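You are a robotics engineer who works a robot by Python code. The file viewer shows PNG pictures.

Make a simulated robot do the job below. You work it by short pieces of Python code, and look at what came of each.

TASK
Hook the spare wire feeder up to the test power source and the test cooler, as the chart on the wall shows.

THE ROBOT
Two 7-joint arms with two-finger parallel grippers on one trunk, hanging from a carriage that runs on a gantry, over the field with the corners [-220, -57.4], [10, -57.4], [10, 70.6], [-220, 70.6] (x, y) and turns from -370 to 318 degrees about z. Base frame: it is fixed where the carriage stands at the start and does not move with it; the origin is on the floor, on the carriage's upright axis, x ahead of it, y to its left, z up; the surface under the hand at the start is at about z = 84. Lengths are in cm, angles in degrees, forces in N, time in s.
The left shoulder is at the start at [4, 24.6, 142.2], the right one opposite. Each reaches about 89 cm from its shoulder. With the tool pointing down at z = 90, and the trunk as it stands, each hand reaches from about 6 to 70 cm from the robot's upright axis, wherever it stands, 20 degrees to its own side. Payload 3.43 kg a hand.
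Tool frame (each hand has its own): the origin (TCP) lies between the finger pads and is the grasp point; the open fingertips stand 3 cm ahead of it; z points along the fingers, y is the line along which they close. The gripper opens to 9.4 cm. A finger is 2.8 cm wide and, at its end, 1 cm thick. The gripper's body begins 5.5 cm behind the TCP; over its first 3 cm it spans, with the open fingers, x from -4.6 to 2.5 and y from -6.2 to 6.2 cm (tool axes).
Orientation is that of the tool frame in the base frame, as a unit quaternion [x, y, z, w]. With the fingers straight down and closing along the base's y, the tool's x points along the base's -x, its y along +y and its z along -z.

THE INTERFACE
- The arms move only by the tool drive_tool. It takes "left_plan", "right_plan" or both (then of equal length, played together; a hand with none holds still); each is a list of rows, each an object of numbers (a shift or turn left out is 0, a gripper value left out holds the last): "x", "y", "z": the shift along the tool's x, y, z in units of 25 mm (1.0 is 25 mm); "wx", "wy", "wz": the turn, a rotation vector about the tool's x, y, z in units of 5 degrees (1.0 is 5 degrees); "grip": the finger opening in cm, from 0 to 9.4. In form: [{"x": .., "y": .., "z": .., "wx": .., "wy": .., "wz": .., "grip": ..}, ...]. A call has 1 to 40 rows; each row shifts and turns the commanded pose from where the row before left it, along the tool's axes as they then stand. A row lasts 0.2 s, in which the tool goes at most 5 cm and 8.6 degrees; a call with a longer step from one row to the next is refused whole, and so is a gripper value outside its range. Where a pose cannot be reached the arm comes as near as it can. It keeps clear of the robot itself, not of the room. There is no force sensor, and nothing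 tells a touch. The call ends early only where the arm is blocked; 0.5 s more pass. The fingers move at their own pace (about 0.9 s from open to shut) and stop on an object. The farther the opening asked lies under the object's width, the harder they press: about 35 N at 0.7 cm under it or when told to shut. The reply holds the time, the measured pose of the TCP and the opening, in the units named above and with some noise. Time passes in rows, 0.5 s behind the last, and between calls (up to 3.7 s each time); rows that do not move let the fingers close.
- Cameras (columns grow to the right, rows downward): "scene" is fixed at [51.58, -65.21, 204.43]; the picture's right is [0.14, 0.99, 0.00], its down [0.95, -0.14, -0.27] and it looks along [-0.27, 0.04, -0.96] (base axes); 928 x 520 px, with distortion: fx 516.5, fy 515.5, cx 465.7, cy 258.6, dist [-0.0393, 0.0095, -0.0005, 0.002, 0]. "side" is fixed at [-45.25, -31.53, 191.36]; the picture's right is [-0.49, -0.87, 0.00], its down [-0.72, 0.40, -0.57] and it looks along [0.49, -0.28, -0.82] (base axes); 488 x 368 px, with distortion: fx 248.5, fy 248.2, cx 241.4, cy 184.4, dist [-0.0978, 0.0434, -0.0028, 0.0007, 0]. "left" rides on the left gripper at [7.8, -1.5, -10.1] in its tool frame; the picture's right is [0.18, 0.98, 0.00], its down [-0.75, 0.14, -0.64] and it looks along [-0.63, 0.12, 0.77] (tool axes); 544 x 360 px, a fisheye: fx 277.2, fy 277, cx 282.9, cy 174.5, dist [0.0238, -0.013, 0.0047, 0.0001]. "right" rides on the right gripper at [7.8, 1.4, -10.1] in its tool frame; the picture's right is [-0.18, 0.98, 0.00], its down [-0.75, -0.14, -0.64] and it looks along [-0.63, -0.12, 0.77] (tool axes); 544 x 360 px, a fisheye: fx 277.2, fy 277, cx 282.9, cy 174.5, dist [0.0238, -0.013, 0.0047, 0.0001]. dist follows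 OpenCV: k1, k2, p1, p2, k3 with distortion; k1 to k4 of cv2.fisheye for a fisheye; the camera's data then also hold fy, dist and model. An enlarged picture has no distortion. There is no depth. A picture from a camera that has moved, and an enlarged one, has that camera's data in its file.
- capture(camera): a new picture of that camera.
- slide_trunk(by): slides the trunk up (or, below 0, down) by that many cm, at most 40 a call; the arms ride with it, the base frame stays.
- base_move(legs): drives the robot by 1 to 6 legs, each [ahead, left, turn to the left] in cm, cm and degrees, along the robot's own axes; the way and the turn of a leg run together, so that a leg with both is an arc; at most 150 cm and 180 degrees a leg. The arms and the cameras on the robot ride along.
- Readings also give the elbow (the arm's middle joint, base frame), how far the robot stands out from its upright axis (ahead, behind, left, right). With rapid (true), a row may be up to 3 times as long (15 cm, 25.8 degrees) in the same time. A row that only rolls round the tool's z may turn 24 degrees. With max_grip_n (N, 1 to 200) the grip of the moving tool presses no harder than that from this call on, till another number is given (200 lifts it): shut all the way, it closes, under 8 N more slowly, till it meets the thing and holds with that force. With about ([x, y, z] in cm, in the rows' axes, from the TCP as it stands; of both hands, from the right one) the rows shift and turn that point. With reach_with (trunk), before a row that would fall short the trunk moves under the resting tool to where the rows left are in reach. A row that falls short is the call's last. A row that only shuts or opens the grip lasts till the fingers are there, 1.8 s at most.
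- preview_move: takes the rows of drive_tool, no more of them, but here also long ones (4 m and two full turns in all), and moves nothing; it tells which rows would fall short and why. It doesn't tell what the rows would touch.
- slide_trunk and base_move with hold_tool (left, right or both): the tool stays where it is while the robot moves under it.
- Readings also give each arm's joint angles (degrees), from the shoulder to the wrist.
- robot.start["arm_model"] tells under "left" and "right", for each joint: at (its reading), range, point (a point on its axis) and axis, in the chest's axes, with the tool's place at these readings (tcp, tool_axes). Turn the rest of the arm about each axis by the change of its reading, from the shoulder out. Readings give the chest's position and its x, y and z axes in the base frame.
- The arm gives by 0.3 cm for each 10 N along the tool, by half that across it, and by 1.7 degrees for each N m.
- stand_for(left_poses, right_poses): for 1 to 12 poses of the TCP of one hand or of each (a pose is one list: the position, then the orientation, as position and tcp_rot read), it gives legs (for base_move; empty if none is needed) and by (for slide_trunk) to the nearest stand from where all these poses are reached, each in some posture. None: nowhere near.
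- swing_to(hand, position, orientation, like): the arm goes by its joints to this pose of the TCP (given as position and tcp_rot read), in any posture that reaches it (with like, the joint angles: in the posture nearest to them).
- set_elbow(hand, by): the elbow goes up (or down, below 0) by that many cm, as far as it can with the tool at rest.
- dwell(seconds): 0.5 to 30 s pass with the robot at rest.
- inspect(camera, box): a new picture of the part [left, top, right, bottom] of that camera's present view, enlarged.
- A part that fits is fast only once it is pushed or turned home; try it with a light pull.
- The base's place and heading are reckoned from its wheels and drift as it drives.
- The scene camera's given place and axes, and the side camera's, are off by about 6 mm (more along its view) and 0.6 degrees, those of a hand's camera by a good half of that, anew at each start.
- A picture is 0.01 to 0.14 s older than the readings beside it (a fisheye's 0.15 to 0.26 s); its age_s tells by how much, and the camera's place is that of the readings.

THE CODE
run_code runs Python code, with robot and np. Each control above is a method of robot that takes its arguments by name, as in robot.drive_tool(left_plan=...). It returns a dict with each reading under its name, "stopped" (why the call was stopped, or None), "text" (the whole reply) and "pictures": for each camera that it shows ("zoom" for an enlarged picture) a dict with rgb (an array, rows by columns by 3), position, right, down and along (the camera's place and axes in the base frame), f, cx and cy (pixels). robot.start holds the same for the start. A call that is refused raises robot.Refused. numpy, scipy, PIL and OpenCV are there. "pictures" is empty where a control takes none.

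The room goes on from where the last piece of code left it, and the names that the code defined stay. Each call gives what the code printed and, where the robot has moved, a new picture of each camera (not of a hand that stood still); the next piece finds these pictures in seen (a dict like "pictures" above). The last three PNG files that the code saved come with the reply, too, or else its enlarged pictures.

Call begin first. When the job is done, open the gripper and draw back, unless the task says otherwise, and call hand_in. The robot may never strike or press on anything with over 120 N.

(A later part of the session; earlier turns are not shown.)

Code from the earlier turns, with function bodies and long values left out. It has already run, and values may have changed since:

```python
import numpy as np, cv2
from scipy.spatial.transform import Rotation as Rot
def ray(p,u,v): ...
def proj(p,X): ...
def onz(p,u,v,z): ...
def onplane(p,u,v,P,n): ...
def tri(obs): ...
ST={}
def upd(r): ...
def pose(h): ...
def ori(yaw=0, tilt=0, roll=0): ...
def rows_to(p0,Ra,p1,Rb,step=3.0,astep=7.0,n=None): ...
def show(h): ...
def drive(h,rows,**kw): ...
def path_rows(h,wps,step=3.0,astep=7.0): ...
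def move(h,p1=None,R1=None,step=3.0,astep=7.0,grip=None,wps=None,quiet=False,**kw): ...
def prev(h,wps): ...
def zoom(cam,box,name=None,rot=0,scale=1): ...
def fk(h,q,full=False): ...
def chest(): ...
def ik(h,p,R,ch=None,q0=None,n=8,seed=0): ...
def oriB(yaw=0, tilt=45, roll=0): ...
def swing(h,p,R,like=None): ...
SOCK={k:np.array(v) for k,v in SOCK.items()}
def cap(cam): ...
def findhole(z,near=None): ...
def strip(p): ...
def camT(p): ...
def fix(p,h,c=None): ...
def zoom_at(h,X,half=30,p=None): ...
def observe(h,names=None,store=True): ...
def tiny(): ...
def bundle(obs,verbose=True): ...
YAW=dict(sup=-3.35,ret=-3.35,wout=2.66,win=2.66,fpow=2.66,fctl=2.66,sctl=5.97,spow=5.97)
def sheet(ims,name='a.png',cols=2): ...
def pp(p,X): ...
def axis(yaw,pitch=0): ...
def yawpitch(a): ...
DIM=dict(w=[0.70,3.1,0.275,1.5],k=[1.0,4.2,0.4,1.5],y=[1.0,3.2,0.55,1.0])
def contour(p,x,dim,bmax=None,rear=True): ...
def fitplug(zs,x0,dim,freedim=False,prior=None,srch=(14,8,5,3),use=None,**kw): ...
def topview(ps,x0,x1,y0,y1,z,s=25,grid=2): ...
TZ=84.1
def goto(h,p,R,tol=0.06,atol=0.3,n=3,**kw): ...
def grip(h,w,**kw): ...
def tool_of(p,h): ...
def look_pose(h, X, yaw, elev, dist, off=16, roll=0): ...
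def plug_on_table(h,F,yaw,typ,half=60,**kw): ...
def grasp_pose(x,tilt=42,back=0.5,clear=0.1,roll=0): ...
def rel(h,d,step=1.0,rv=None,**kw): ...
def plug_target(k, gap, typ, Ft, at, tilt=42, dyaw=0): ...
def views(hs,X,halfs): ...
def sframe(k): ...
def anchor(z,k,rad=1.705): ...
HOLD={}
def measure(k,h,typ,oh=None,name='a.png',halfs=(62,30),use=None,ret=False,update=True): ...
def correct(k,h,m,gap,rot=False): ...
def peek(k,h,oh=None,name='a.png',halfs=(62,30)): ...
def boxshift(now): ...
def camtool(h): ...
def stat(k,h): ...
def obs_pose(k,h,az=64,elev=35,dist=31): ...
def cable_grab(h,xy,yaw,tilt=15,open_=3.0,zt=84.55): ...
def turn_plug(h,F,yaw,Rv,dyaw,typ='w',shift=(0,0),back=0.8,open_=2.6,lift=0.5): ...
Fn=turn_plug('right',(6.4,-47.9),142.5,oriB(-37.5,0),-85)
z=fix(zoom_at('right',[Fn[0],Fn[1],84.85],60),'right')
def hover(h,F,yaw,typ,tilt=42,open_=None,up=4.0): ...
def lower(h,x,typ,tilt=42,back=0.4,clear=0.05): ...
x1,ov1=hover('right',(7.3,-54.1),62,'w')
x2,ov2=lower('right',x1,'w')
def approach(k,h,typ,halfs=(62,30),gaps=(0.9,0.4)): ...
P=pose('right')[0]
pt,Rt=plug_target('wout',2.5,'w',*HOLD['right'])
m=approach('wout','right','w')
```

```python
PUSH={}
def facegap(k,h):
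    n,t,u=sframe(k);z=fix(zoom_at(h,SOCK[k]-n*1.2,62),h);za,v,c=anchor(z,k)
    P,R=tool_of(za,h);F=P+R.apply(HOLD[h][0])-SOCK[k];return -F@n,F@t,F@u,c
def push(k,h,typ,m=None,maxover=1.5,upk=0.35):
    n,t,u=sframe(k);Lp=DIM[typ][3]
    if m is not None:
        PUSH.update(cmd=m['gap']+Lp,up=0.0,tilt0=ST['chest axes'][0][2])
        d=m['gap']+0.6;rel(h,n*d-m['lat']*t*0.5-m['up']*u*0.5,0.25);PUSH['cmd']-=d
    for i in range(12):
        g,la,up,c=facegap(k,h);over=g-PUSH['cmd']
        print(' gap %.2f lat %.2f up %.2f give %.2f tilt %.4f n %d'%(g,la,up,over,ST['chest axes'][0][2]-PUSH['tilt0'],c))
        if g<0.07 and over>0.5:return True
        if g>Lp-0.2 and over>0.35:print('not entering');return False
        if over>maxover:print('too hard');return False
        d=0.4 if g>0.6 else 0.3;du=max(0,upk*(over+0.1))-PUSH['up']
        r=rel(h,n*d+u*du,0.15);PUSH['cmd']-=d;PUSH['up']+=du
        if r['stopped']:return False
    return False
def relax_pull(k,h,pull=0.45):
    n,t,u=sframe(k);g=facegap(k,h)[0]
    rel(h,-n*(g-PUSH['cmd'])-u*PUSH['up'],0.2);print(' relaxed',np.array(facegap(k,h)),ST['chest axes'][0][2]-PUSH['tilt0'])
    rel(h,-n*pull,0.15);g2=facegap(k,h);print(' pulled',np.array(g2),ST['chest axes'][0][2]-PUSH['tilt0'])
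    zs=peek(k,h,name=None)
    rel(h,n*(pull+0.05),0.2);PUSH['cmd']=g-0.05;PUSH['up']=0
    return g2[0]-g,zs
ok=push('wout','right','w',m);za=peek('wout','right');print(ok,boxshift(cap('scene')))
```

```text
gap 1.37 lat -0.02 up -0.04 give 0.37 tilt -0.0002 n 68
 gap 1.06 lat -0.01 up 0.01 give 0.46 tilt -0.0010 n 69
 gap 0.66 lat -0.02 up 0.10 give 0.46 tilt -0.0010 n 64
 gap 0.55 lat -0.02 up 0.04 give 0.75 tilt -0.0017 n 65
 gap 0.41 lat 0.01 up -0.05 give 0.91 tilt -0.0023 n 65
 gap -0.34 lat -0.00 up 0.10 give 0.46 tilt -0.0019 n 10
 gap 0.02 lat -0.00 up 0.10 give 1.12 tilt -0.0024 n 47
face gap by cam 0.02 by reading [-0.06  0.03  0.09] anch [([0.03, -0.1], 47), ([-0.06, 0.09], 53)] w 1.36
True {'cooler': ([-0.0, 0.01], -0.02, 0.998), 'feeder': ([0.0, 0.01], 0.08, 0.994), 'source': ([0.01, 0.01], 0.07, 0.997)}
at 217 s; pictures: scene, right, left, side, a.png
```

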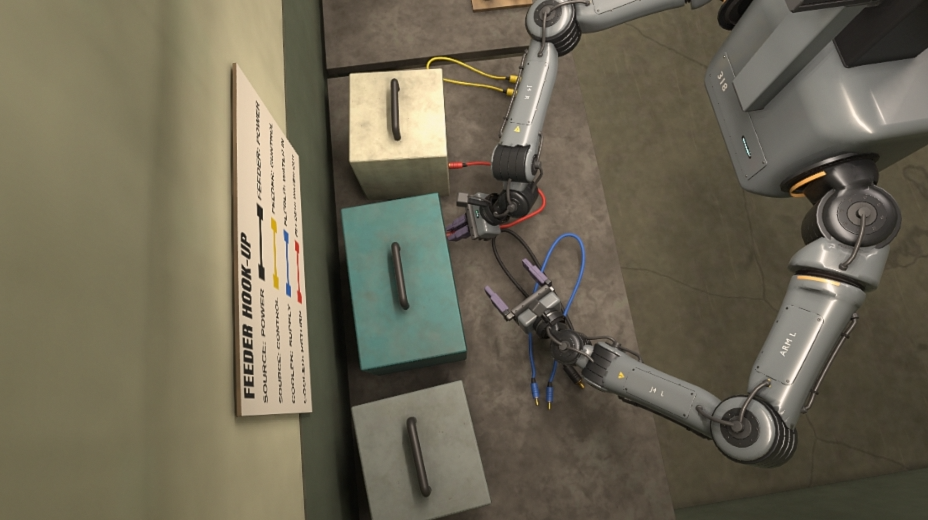

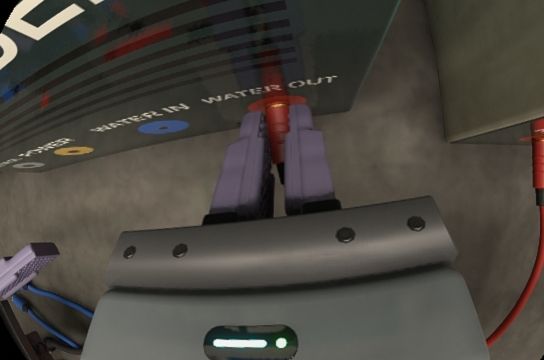

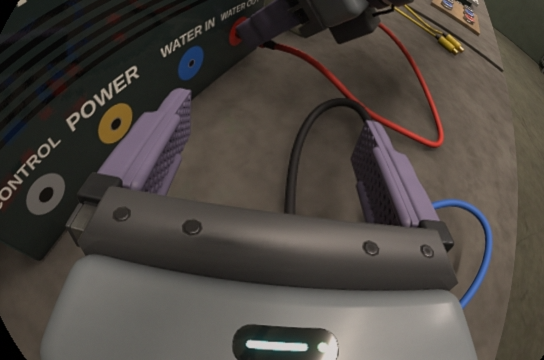

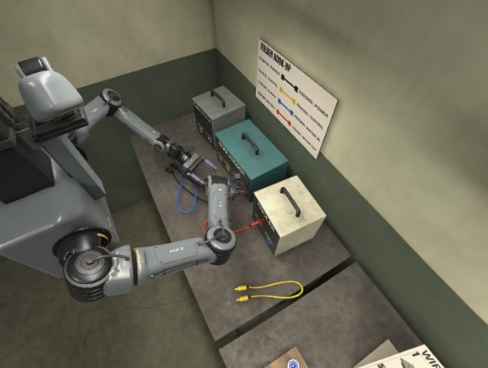

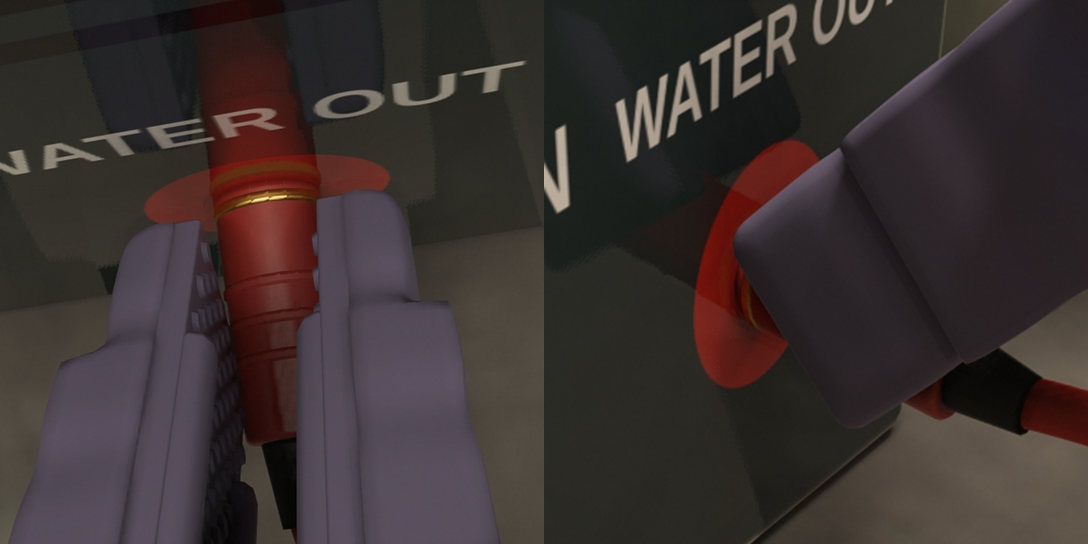

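```python
def release(k,h,typ):
    n,t,u=sframe(k);grip(h,2*DIM[typ][0]+2.0);rel(h,-n*3+u*3.5,1.0)
d,zs=relax_pull('wout','right');print('moved on pull',d)
if d<0.08:
    release('wout','right','w')
    move('right',[8,-50,102],oriB(10,42),quiet=True)
    move('left',[52,-42,112],oriB(-20,50),quiet=True)
sheet(zs)
s1=zoom('scene',[440,200,640,420])
sheet(topview([s1],8,60,-66,-26,84.9,20),'b.png')
```

```text
relaxed [-0.02  0.02 -0.04 45.  ] 0.0001
 pulled [ 0.02 -0.    0.06 46.  ] 0.001
face gap by cam 0.02 by reading [-0.09  0.06 -0.07] anch [([0.0, -0.07], 46), ([-0.12, -0.04], 54)] w 1.37
moved on pull -0.0005495689041033099
right width 3.47 None
left [ 52.39 -41.81 111.94] x [-0.21 -0.61  0.77] z [-0.26 -0.72 -0.64] w 9.4 j [92.7, 111.6, -102.4, 132.7, -33.2, -3.8, -96.4] elb [66.01, 4.81, 132.94] chest 134.02
  err [ 0.39  0.19 -0.06] [0.08 0.05 0.47]
at 227 s; pictures: scene, right, left, side, a.png, b.png
```

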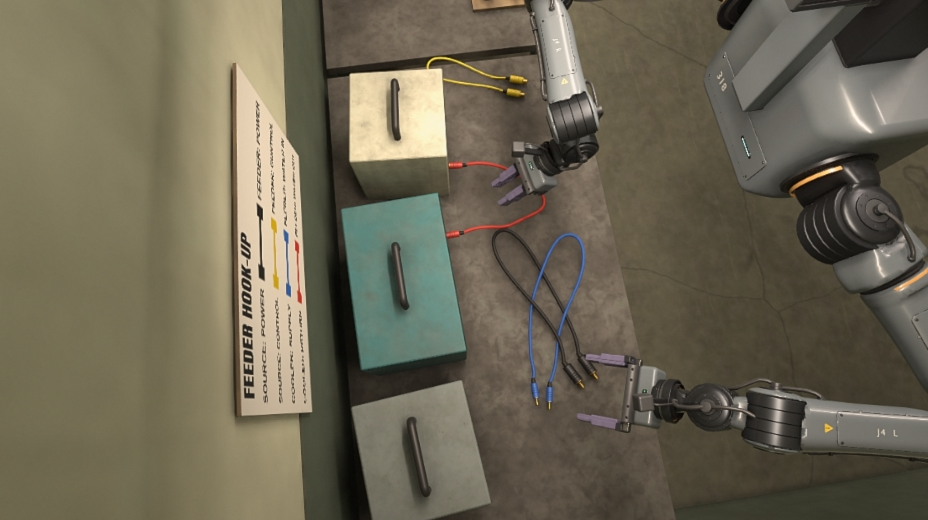

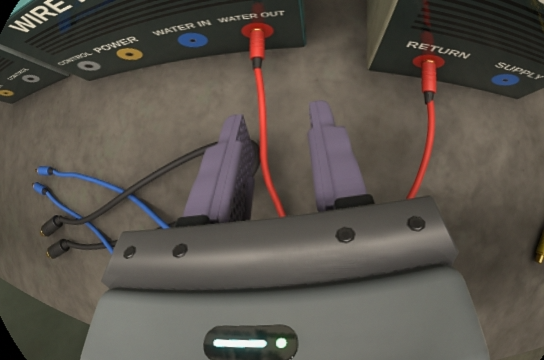

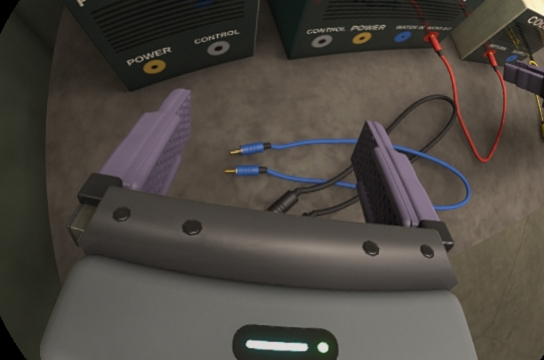

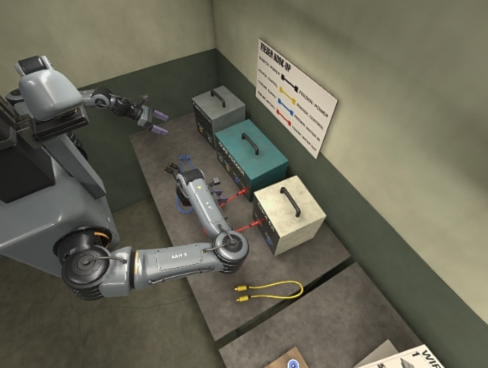

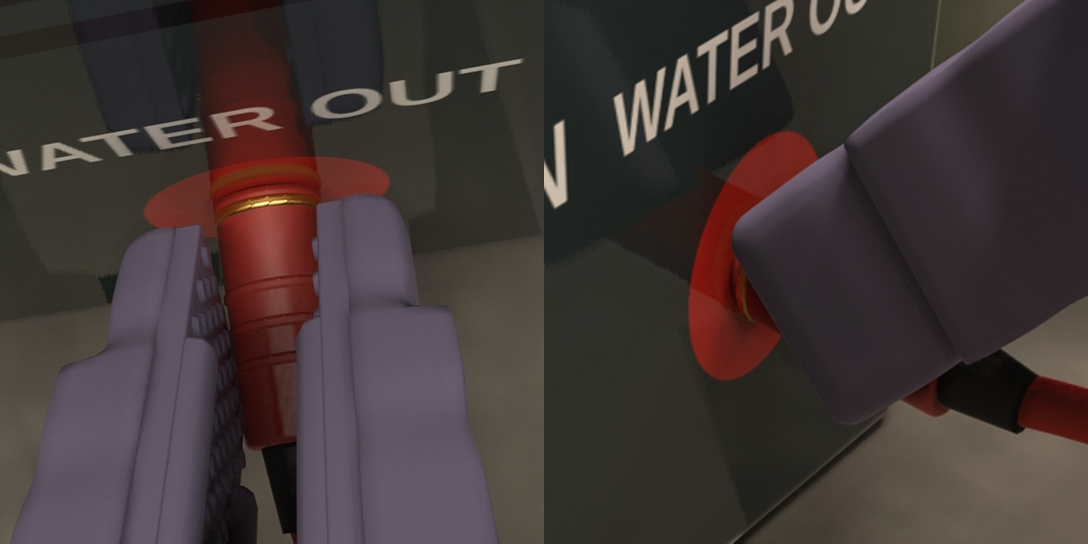

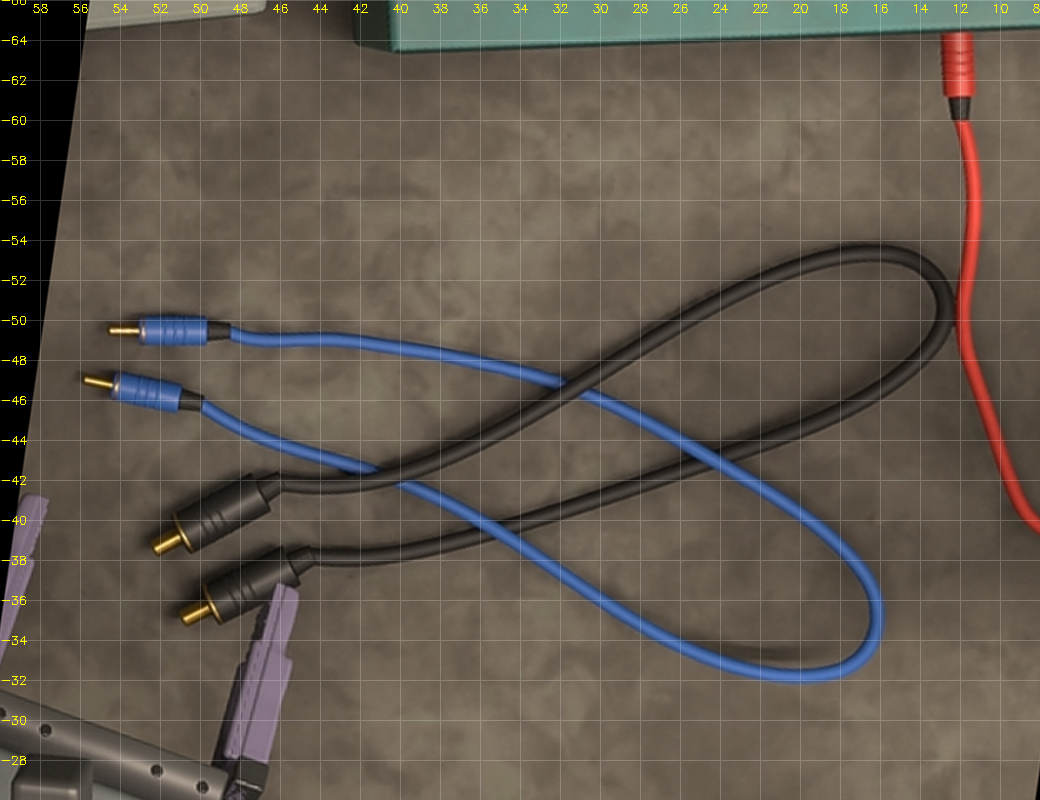

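```python
def chs(x,y,hd,z):
    Rz=Rot.from_euler('z',hd,degrees=True);return np.array([x,y,z]),Rz.as_matrix()
gK=grasp_pose([50.3,-39.5,85,118,0]);gB=grasp_pose([52.6,-49.2,85,90,0]);sP=plug_target('spow',0,'k',*HOLD['right'])
for ch in[(9.2,-3,-87.6,134),(9.2,-3,-87.6,122),(9.2,-3,-87.6,146),(9.2,-15,-87.6,140),(9.2,-12,-60,132),(9.2,-25,-45,135)]:
    print(ch)
    for nme,g in(('K',gK),('B',gB),('spow',sP)):
        print('   ',nme,ik('left',*g,chs(*ch),n=5)[:1])
    print('    right B',ik('right',*gB,chs(*ch),n=3)[:1])
```

```text
(9.2, -3, -87.6, 134)
    K []
    B [(10, array([  18.,   33.,  -37.,   89.,   -2., -105.,  -64.]), array([ 51., -17., 107.]))]
    spow [(61, array([ 37.,  68., -62.,  83., -22., -18., -92.]), array([ 65., -15., 123.]))]
    right B []
(9.2, -3, -87.6, 122)
    K [(0, array([ 107.,   20., -147.,  101.,  -80.,   13.,   93.]), array([ 46., -37., 129.]))]
    B []
    spow [(46, array([ 47.,  77., -58.,  95., -38., -19., -83.]), array([ 67., -13., 116.]))]
    right B []
(9.2, -3, -87.6, 146)
    K [(11, array([  13.,   23.,  -34.,   71.,    2., -104.,  -42.]), array([ 46., -15., 116.]))]
    B [(30, array([ 28.,  27., -48.,  61., -41., -85., -19.]), array([ 48., -22., 120.]))]
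    spow [(60, array([ 34.,  55., -68.,  62., -10., -10., -99.]), array([ 60., -18., 128.]))]
    right B []
(9.2, -15, -87.6, 140)
    K [(5, array([  77.,   25., -142.,   96.,  -76.,  -10.,  104.]), array([ 48., -48., 130.]))]
    B [(14, array([   3.,   42.,  -41.,  100.,    0., -101.,  -53.]), array([ 55., -21., 113.]))]
    spow [(50, array([ 14.,  78., -60.,  94.,  -2., -18., -93.]), array([ 67., -21., 131.]))]
    right B []
(9.2, -12, -60, 132)
    K []
    B [(11, array([  34.,   19.,  -62.,   86.,   -4., -104.,  -67.]), array([ 50., -16., 105.]))]
    spow [(53, array([  58.,   42.,  -76.,   77.,  -31.,  -18., -101.]), array([ 62., -13., 118.]))]
    right B [(30, array([  57.,    7.,  -89.,   72.,  -30.,  -22., -110.]), array([  3., -53., 114.]))]
(9.2, -25, -45, 135)
    K []
    B [(14, array([  32.,   22.,  -74.,   95.,  -11., -101.,  -59.]), array([ 49., -16., 108.]))]
    spow [(55, array([  55.,   40.,  -80.,   83.,  -29.,  -16., -108.]), array([ 60., -13., 119.]))]
    right B [(40, array([  47.,   17.,  -90.,   90.,  -17.,  -43., -108.]), array([  7., -67., 112.]))]
at 227 s; pictures: none, as the robot has not moved
```

```python
move('right',[-5,-45,102],oriB(20,42),quiet=True)
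upd(robot.slide_trunk(by=12))
ph=gK[0]+[0,0,9]
o=ik('left',ph,gK[1],q0=[13,23,-34,71,2,-104,-42],n=4);print(o[:3])
prev('left',[([50,-42,106],oriB(40,30)),(ph,gK[1]),(gK[0],None)])
```

```text
[]
every row is in reach
at 230 s; pictures: scene, right, left, side
```

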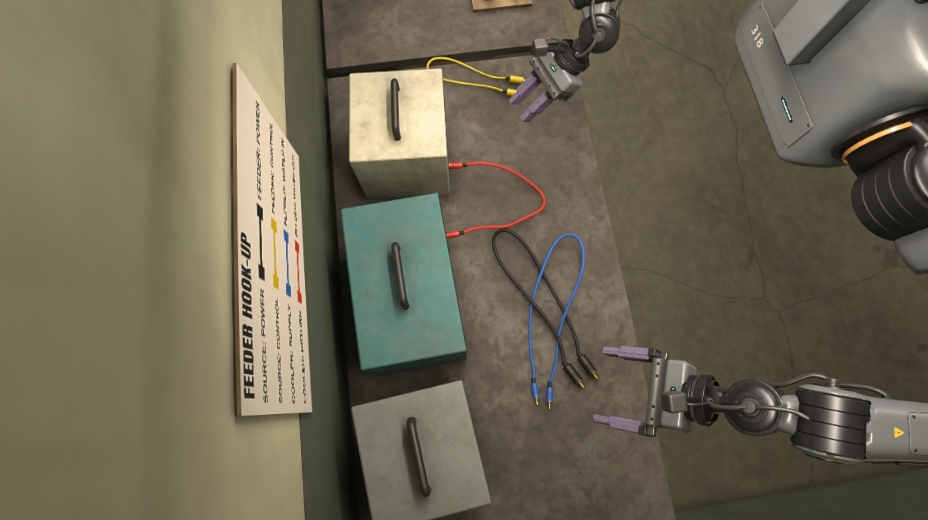

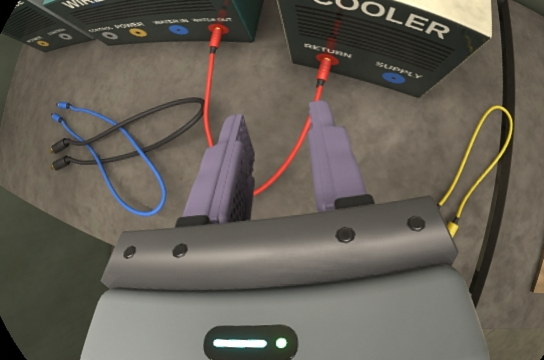

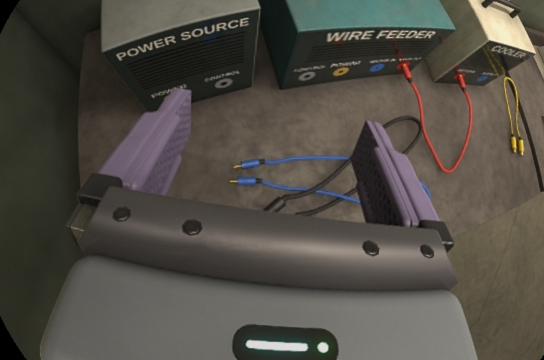

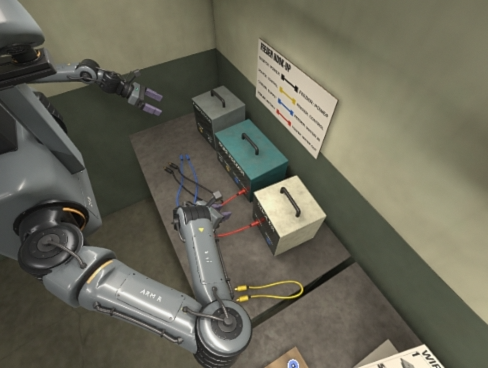

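```python
move('left',wps=[([50,-40,104],oriB(10,40)),([48,-33,96],oriB(30,35))])
robot.dwell(seconds=.5)
zk1=fix(zoom_at('left',[49.5,-39.8,85.1],55),'left')
move('left',wps=[([48,-39,94],oriB(80,30)),(gK[0]+[0,0,4],gK[1])],grip=4.0)
robot.dwell(seconds=.5)
zk2=fix(zoom_at('left',[49.5,-39.8,85.1],65),'left')
sheet([zk1,zk2]+topview([zk1,zk2],44,56,-46,-34,85.1,45,1))
```

```text
left [ 48.01 -32.77  96.1 ] x [ 0.41 -0.71  0.58] z [ 0.29 -0.5  -0.82] w 9.4 j [59.2, 72.7, -127.6, 122.6, 13.0, -62.7, -66.0] elb [65.79, -14.55, 137.75] chest 145.61
  err [0.01 0.23 0.1 ] [-0.19 -0.04 -0.25]
left [ 47.27 -41.14  91.35] x [0.65 0.35 0.68] z [ 0.6   0.32 -0.74] w 3.96 j [68.1, 19.1, -126.5, 60.8, -83.7, -9.8, 78.4] elb [43.68, -35.11, 132.04] chest 145.93
  err [ 0.1   0.03 -0.02] [ 0.3  -0.48 -0.03]
at 237 s; pictures: scene, left, side, a.png
```

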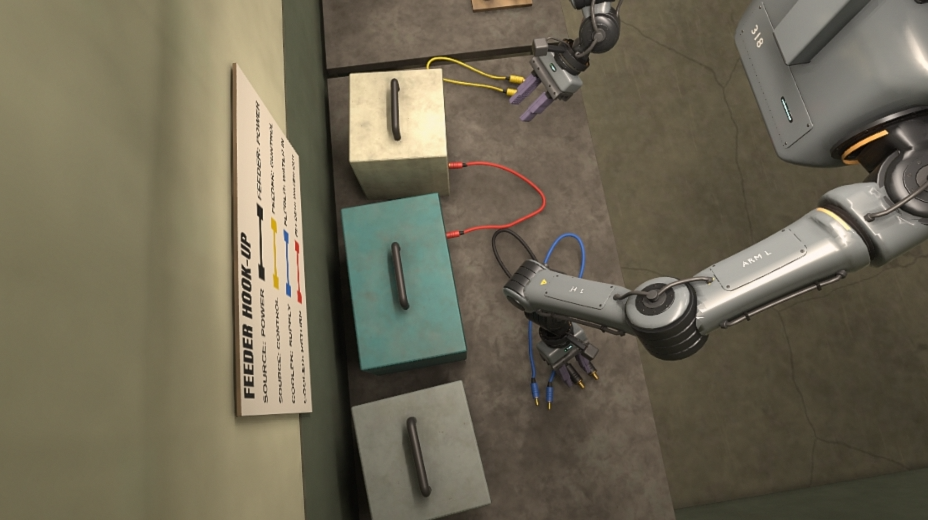

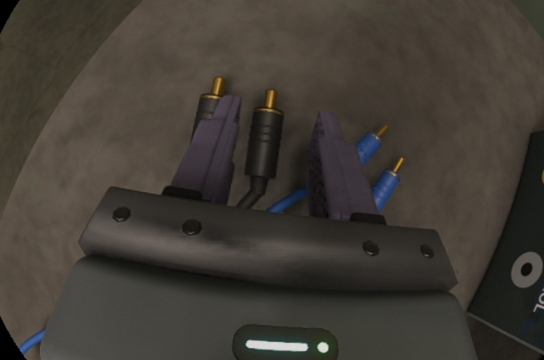

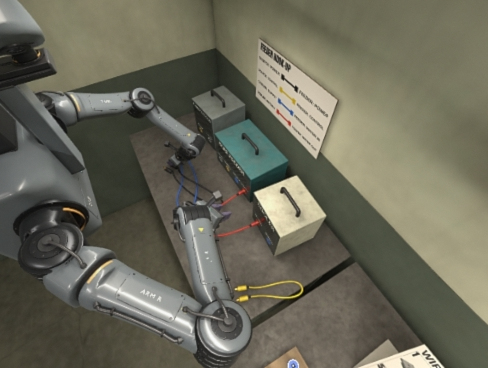

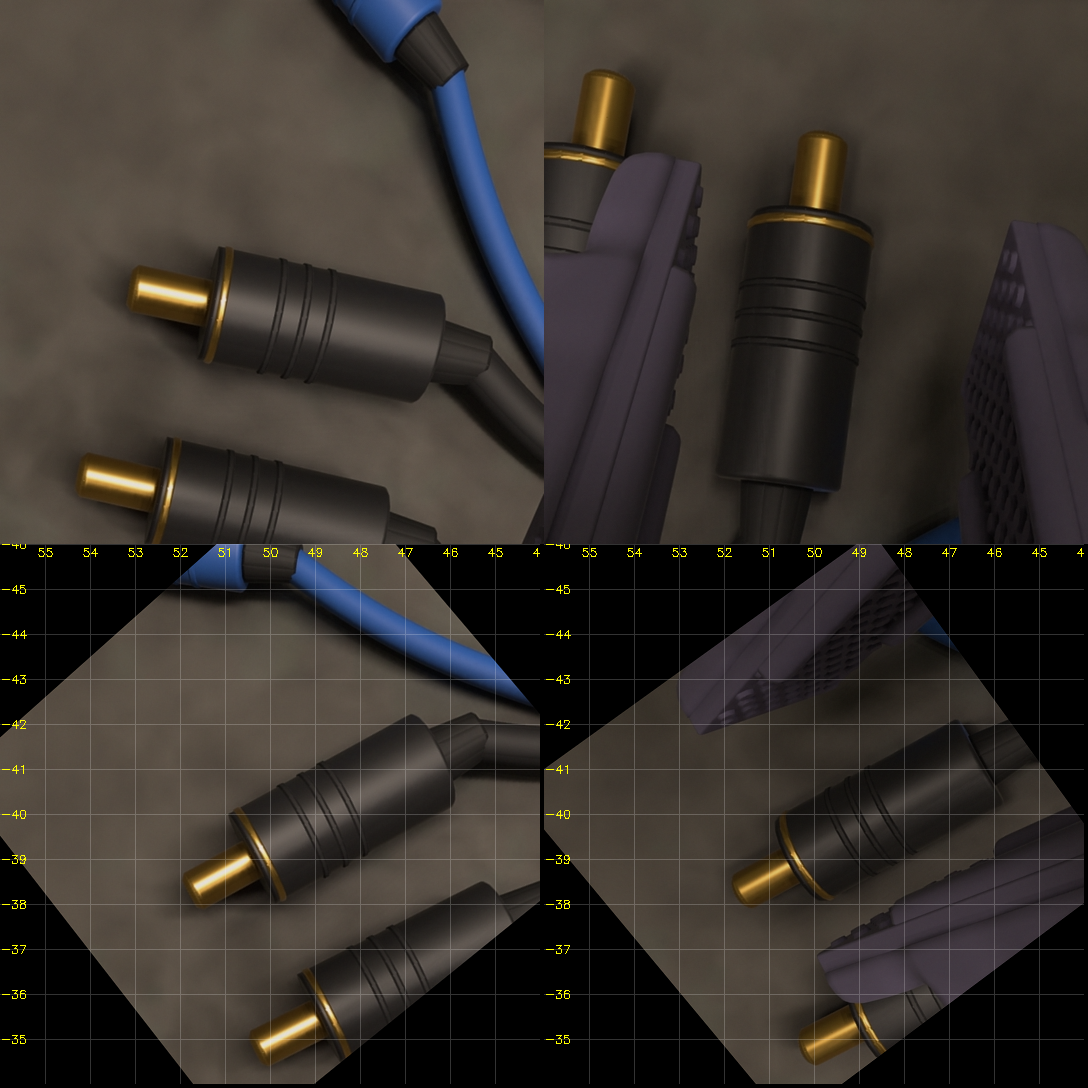

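```python
xk,e,ov=fitplug([zk1],[50.35,-39.0,85.2,119,0],[1.1,4.5,0.425,1.6],freedim=True,srch=(10,6,4,3),prior=lambda v:[(v[2]-TZ-v[5])/0.01,v[4]/0.2,(v[8]-1.6)/0.03]);print(xk,e)
DIM['k']=[1.1,4.5,0.425,1.6]
x1,ov1,_=plug_on_table('left',xk[:3],xk[3],'k',half=65)
grip('left',3.0)
x2,ov2=lower('left',x1,'k',back=0.6,clear=0.1)
show('left')
sheet([ov[0],ov1,ov2,zoom_at('left',x2[:3],80)])
```

```text
[ 50.21 -39.08  85.18 118.95  -0.02   1.08   4.34   0.44   1.63] 0.26856874759188576
plug [ 50.18 -39.05  85.2  118.42   0.14] res 0.49
left width 2.96 None
left at [ 47.02 -40.92  88.5 ] err [ 0.05 -0.14  0.13] [-0.21  0.1   0.16] w 2.96 j [64.4, 16.5, -126.8, 54.5, -80.8, -9.4, 76.3]
plug [ 50.14 -39.07  85.19 117.89   0.18] res 0.46
TCP [ 47.04 -40.82  87.26] [ 47.06 -40.84  87.21] want [ 46.92 -40.78  87.37]
left [ 47.06 -40.84  87.21] x [0.65 0.36 0.67] z [ 0.59  0.32 -0.74] w 2.96 j [62.7, 15.1, -127.4, 50.6, -79.4, -8.9, 74.6] elb [41.73, -33.85, 128.91] chest 145.93
at 241 s; pictures: scene, left, side, a.png
```

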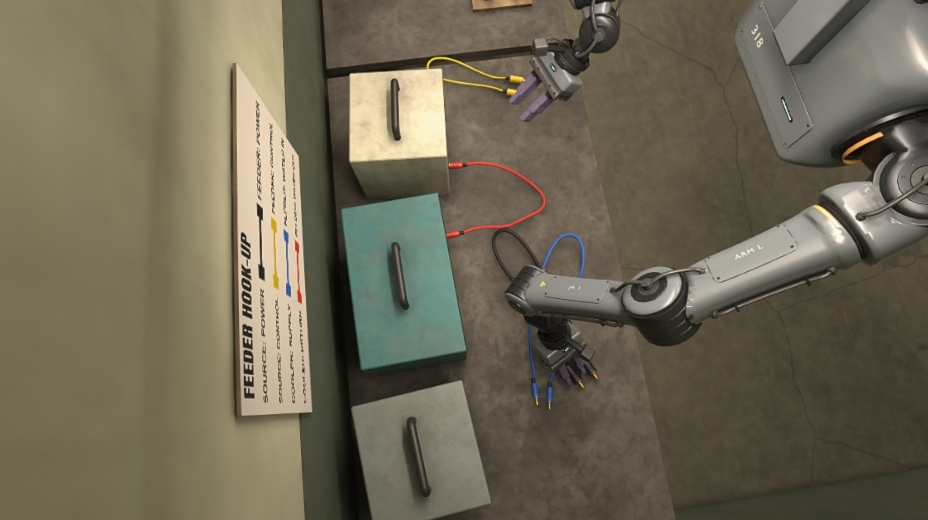

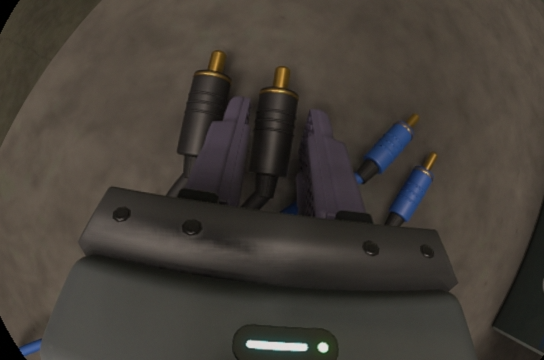

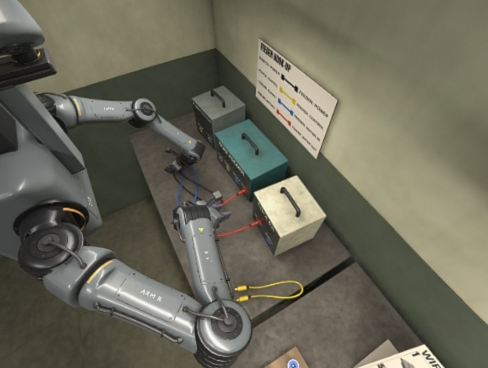

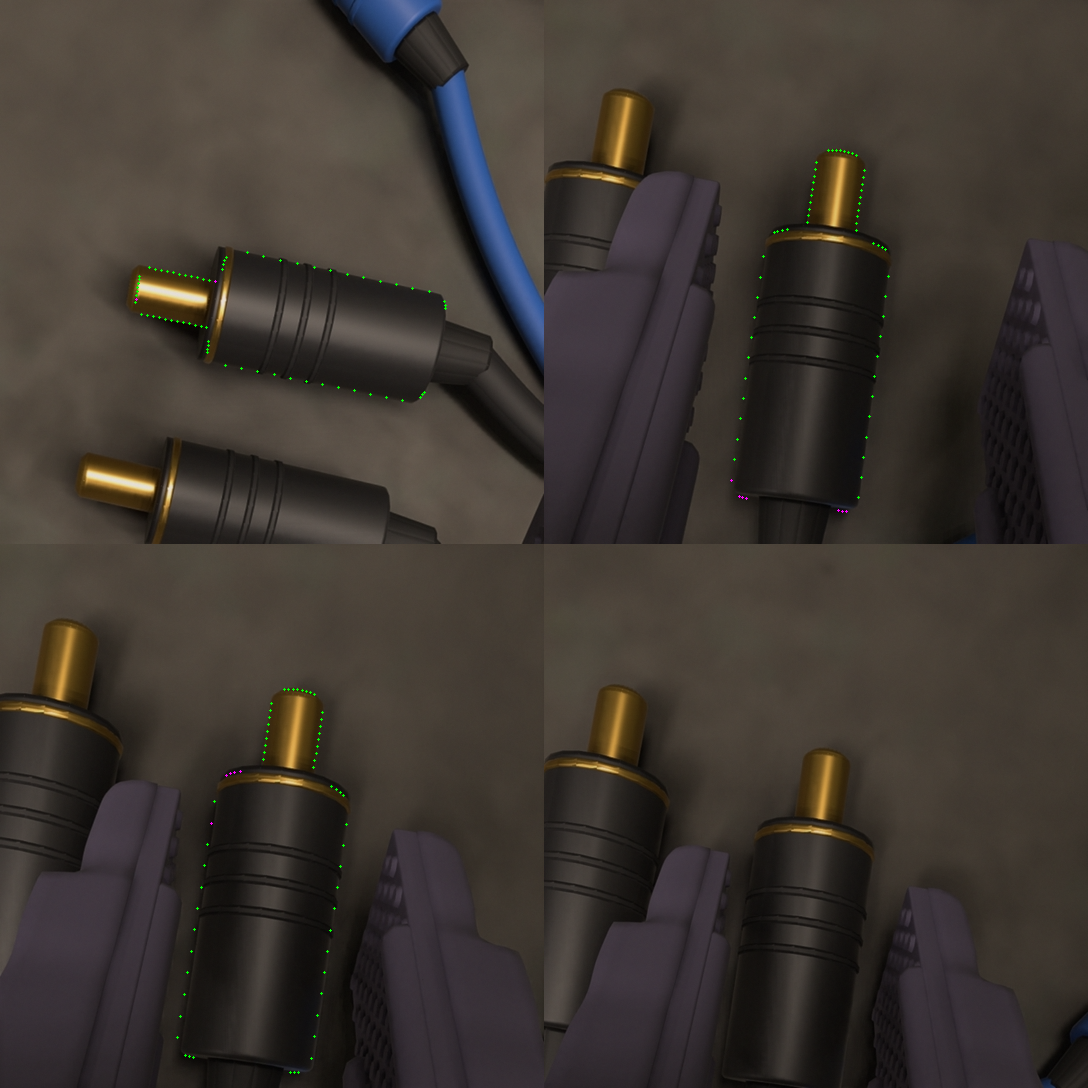

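```python
DIM['k']=[1.1,4.45,0.43,1.6]
grip('left',0)
P=pose('left')[0];pt,Rt=plug_target('spow',2.5,'k',*HOLD['left']);print(pt)
move('left',wps=[(P+[0,0,2.5],None),(P+[1,-1,6],oriB(95,42)),([55,-47,96],oriB(45,42)),(pt+[0,1,2],Rt),(pt,Rt)],step=1.2,astep=5)
zoom('scene',[440,200,640,470],'a.png',0,1.3);
```

```text
left width 2.07 None
[ 62.36 -55.88  91.09]
left [ 62.33 -55.75  90.93] x [ 0.09 -0.73  0.67] z [ 0.07 -0.67 -0.74] w 2.06 j [67.9, 53.5, -135.1, 67.0, 11.0, -12.3, -63.3] elb [60.53, -24.32, 135.88] chest 146.12
  err [-0.03  0.13 -0.16] [-0.35  0.19  0.46]
at 248 s; pictures: scene, left, side, a.png
```

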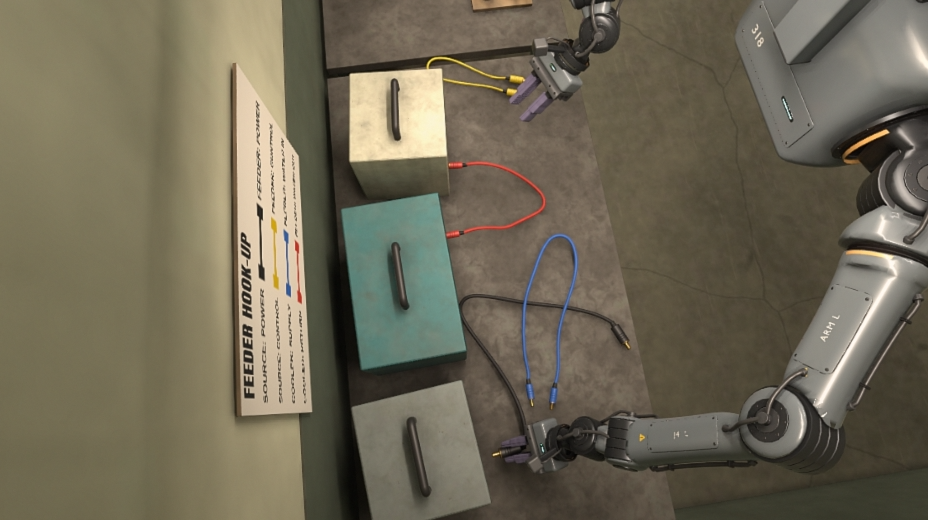

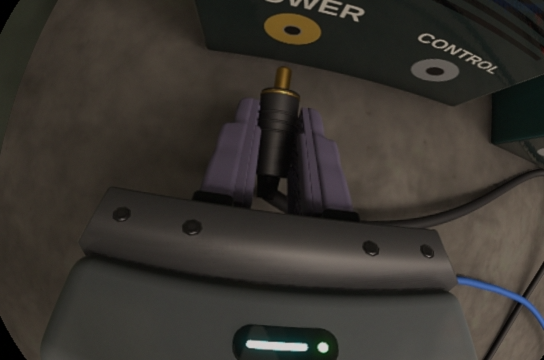

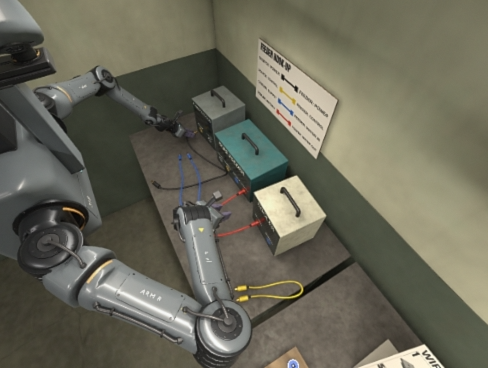

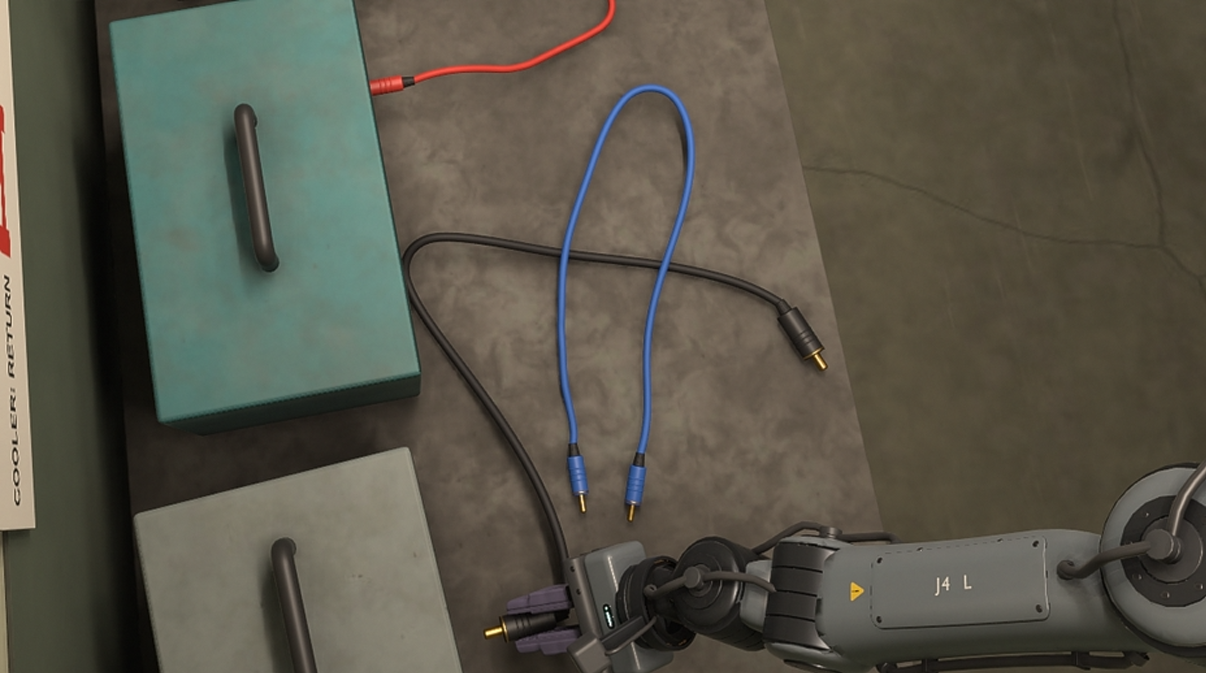

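```python
r=upd(robot.slide_trunk(by=-15,hold_tool='left'));print(r['stopped']);show('left');show('right')
rp=obs_pose('spow','right',az=58,elev=36,dist=35);print(rp[0],ik('right',*rp,n=3)[:1])
prev('right',[([20,-46,102],oriB(50,62)),rp])
```

```text
None
left [ 62.36 -55.79  90.98] x [ 0.09 -0.73  0.67] z [ 0.07 -0.67 -0.74] w 2.06 j [93.4, 72.2, -134.6, 92.3, -8.8, -15.8, -72.3] elb [66.21, -17.21, 130.03] chest 131.19
right [ -4.96 -45.04  98.91] x [ 0.26 -0.7   0.67] z [ 0.22 -0.63 -0.74] w 3.47 j [78.0, 57.1, -104.8, 136.3, -41.5, -55.1, -53.8] elb [-41.24, -29.08, 126.06] chest 131.19
[ 44.37 -49.33  96.57] [(15, array([  55.,   -8.,  -95.,   67.,    2.,  -20., -118.]), array([ -6., -34., 112.]))]
every row is in reach
at 251 s; pictures: scene, right, side
```

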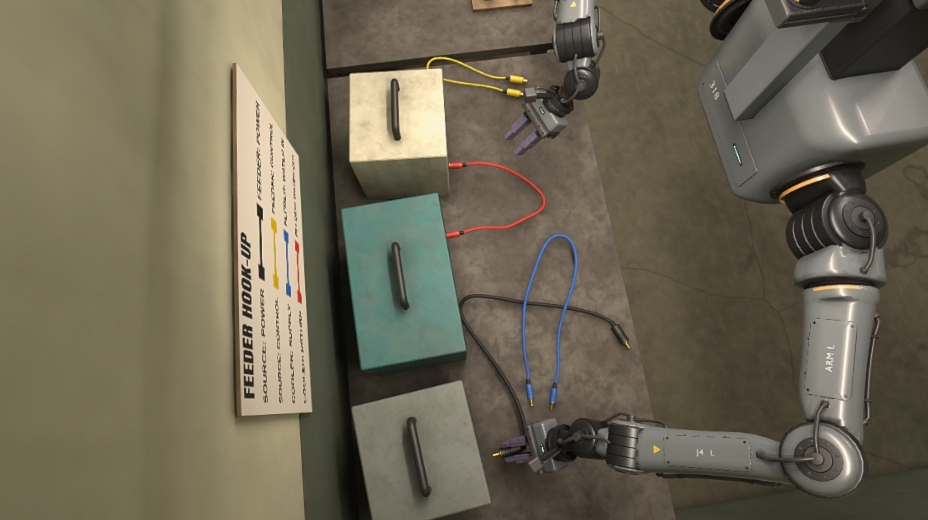

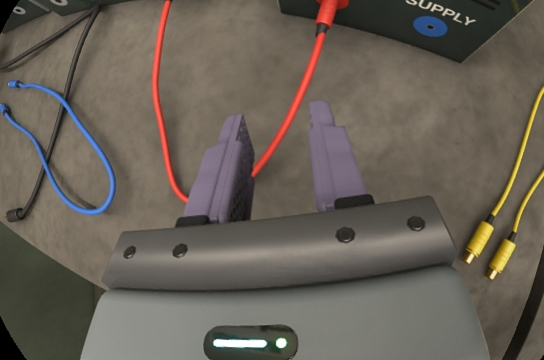

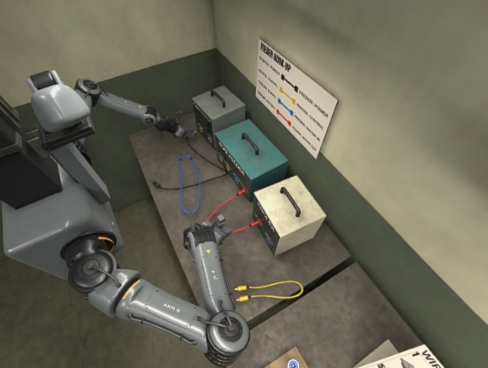

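```python
move('right',wps=[([20,-46,102],oriB(50,62)),rp],grip=6.0)
goto('left',pt,Rt,n=1);robot.dwell(seconds=.5)
m=approach('spow','left','k',halfs=(66,28))
```

```text
right [ 44.6  -49.05  96.77] x [ 0.3  -0.15  0.94] z [ 0.85 -0.41 -0.34] w 5.96 j [65.5, -10.5, -108.9, 67.7, 7.2, -21.4, -101.1] elb [-5.3, -36.85, 116.19] chest 130.93
  err [0.23 0.28 0.2 ] [-0.12 -0.32 -0.11]
left at [ 62.23 -55.86  91.04] err [-0.13  0.02 -0.05] [-0.07 -0.28 -0.13] w 2.06 j [91.1, 72.9, -130.9, 92.6, -10.1, -16.2, -73.9]
{'lat': -0.137, 'up': 0.05, 'gap': 2.449, 'dyaw': -0.342, 'dpitch': 2.946} res 0.42 anch [([-0.0, 0.07], 73), ([-0.06, 0.08], 73)] hold [ 1.32 -0.05  4.03]
{'lat': -0.014, 'up': 0.073, 'gap': 0.964, 'dyaw': -0.352, 'dpitch': 3.03} res 0.5 anch [([0.06, 0.07], 69), ([-0.09, 0.11], 67)] hold [ 1.28 -0.03  4.11]
{'lat': -0.016, 'up': -0.022, 'gap': 0.518, 'dyaw': -0.277, 'dpitch': 3.204} res 0.51 anch [([-0.05, -0.08], 66), ([-0.07, 0.08], 66)] hold [ 1.27 -0.03  4.15]
at 260 s; pictures: scene, right, left, side, a.png
```

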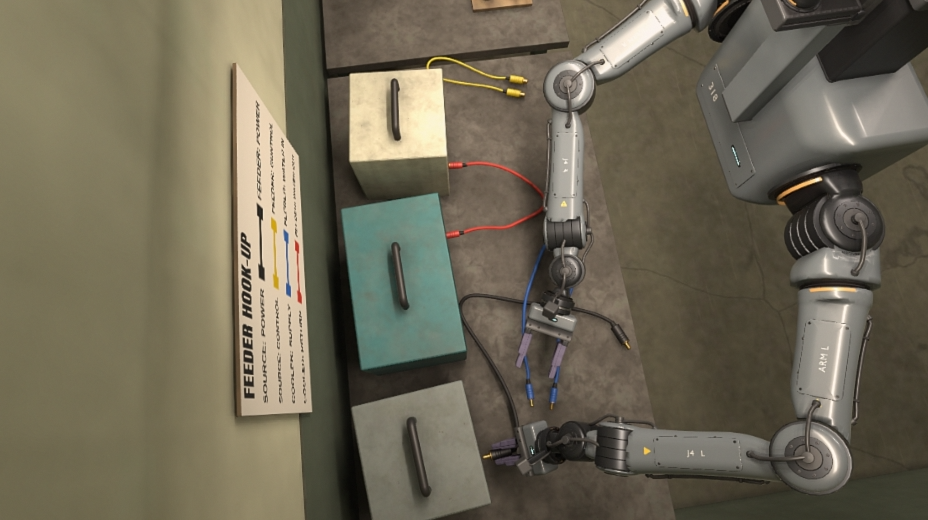

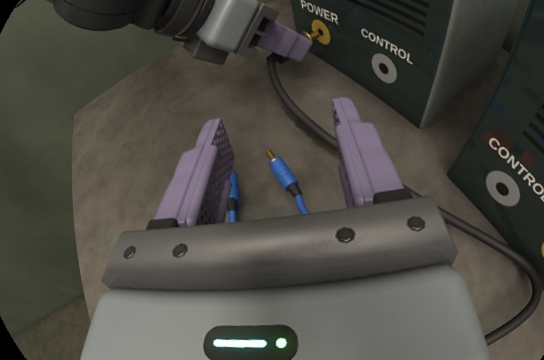

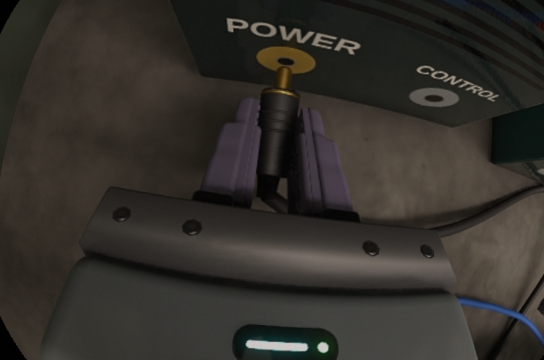

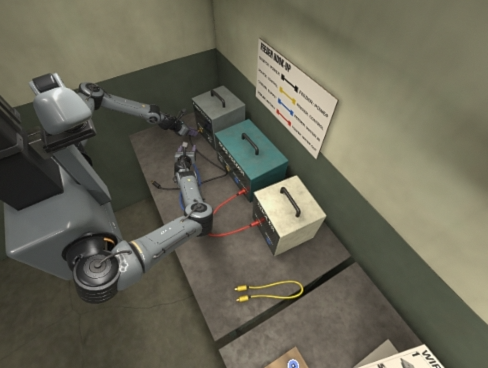

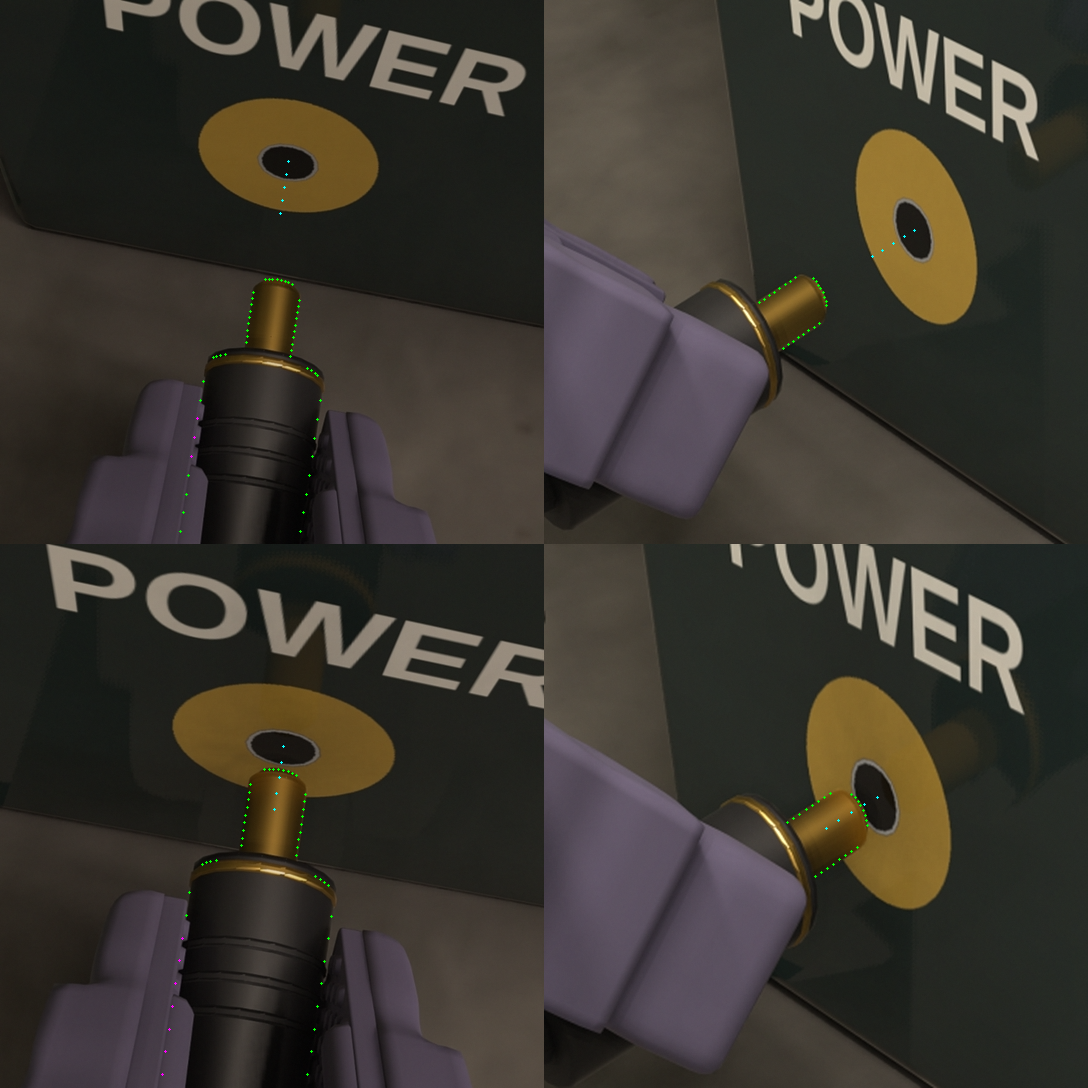

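```python
def level(k,h,typ,m,halfs=(66,28),keep=0.8):
    P,R=pose(h);HOLD[h]=(HOLD[h][0],R.inv().apply(axis(YAW[k]+m['dyaw'],m['dpitch'])));at0=HOLD[h][1]
    m2=dict(m);m2['dpitch']-=keep;correct(k,h,m2,0.5,rot=True);robot.dwell(seconds=.5)
    for i in range(4):
        m=measure(k,h,typ,halfs=halfs);HOLD[h]=(HOLD[h][0],at0)
        if np.hypot(m['lat'],m['up'])<0.06 or i==3:break
        correct(k,h,m,0.4);robot.dwell(seconds=.5)
    return m
m=level('spow','left','k',m)
if np.hypot(m['lat'],m['up'])<0.09:
    ok=push('spow','left','k',m);za=peek('spow','left',name=None);print(ok,boxshift(cap('scene')));sheet(m['ov']+za)
```

```text
{'lat': 0.048, 'up': 0.031, 'gap': 0.442, 'dyaw': 0.269, 'dpitch': 0.913} res 0.53 anch [([-0.02, -0.01], 65), ([-0.07, 0.08], 67)] hold [ 1.25 -0.03  4.2 ]
 gap 0.94 lat -0.61 up 0.08 give -0.06 tilt 0.0000 n 13
 gap 0.93 lat -0.01 up -0.09 give 0.33 tilt -0.0001 n 68
 gap 0.65 lat -0.00 up -0.04 give 0.45 tilt -0.0009 n 62
 gap 0.51 lat -0.00 up -0.04 give 0.71 tilt -0.0016 n 58
 gap 0.41 lat -0.01 up -0.12 give 0.91 tilt -0.0022 n 56
 gap 0.06 lat -0.00 up -0.10 give 0.86 tilt -0.0021 n 54
face gap by cam 0.06 by reading [ 0.01 -0.12 -0.06] anch [([0.08, -0.04], 54), ([-0.06, 0.01], 49)] w 2.06
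True {'cooler': ([-0.0, 0.01], -0.01, 0.998), 'feeder': ([0.01, 0.01], 0.08, 0.995), 'source': ([0.01, 0.01], 0.06, 0.997)}
at 267 s; pictures: scene, left, side, a.png
```

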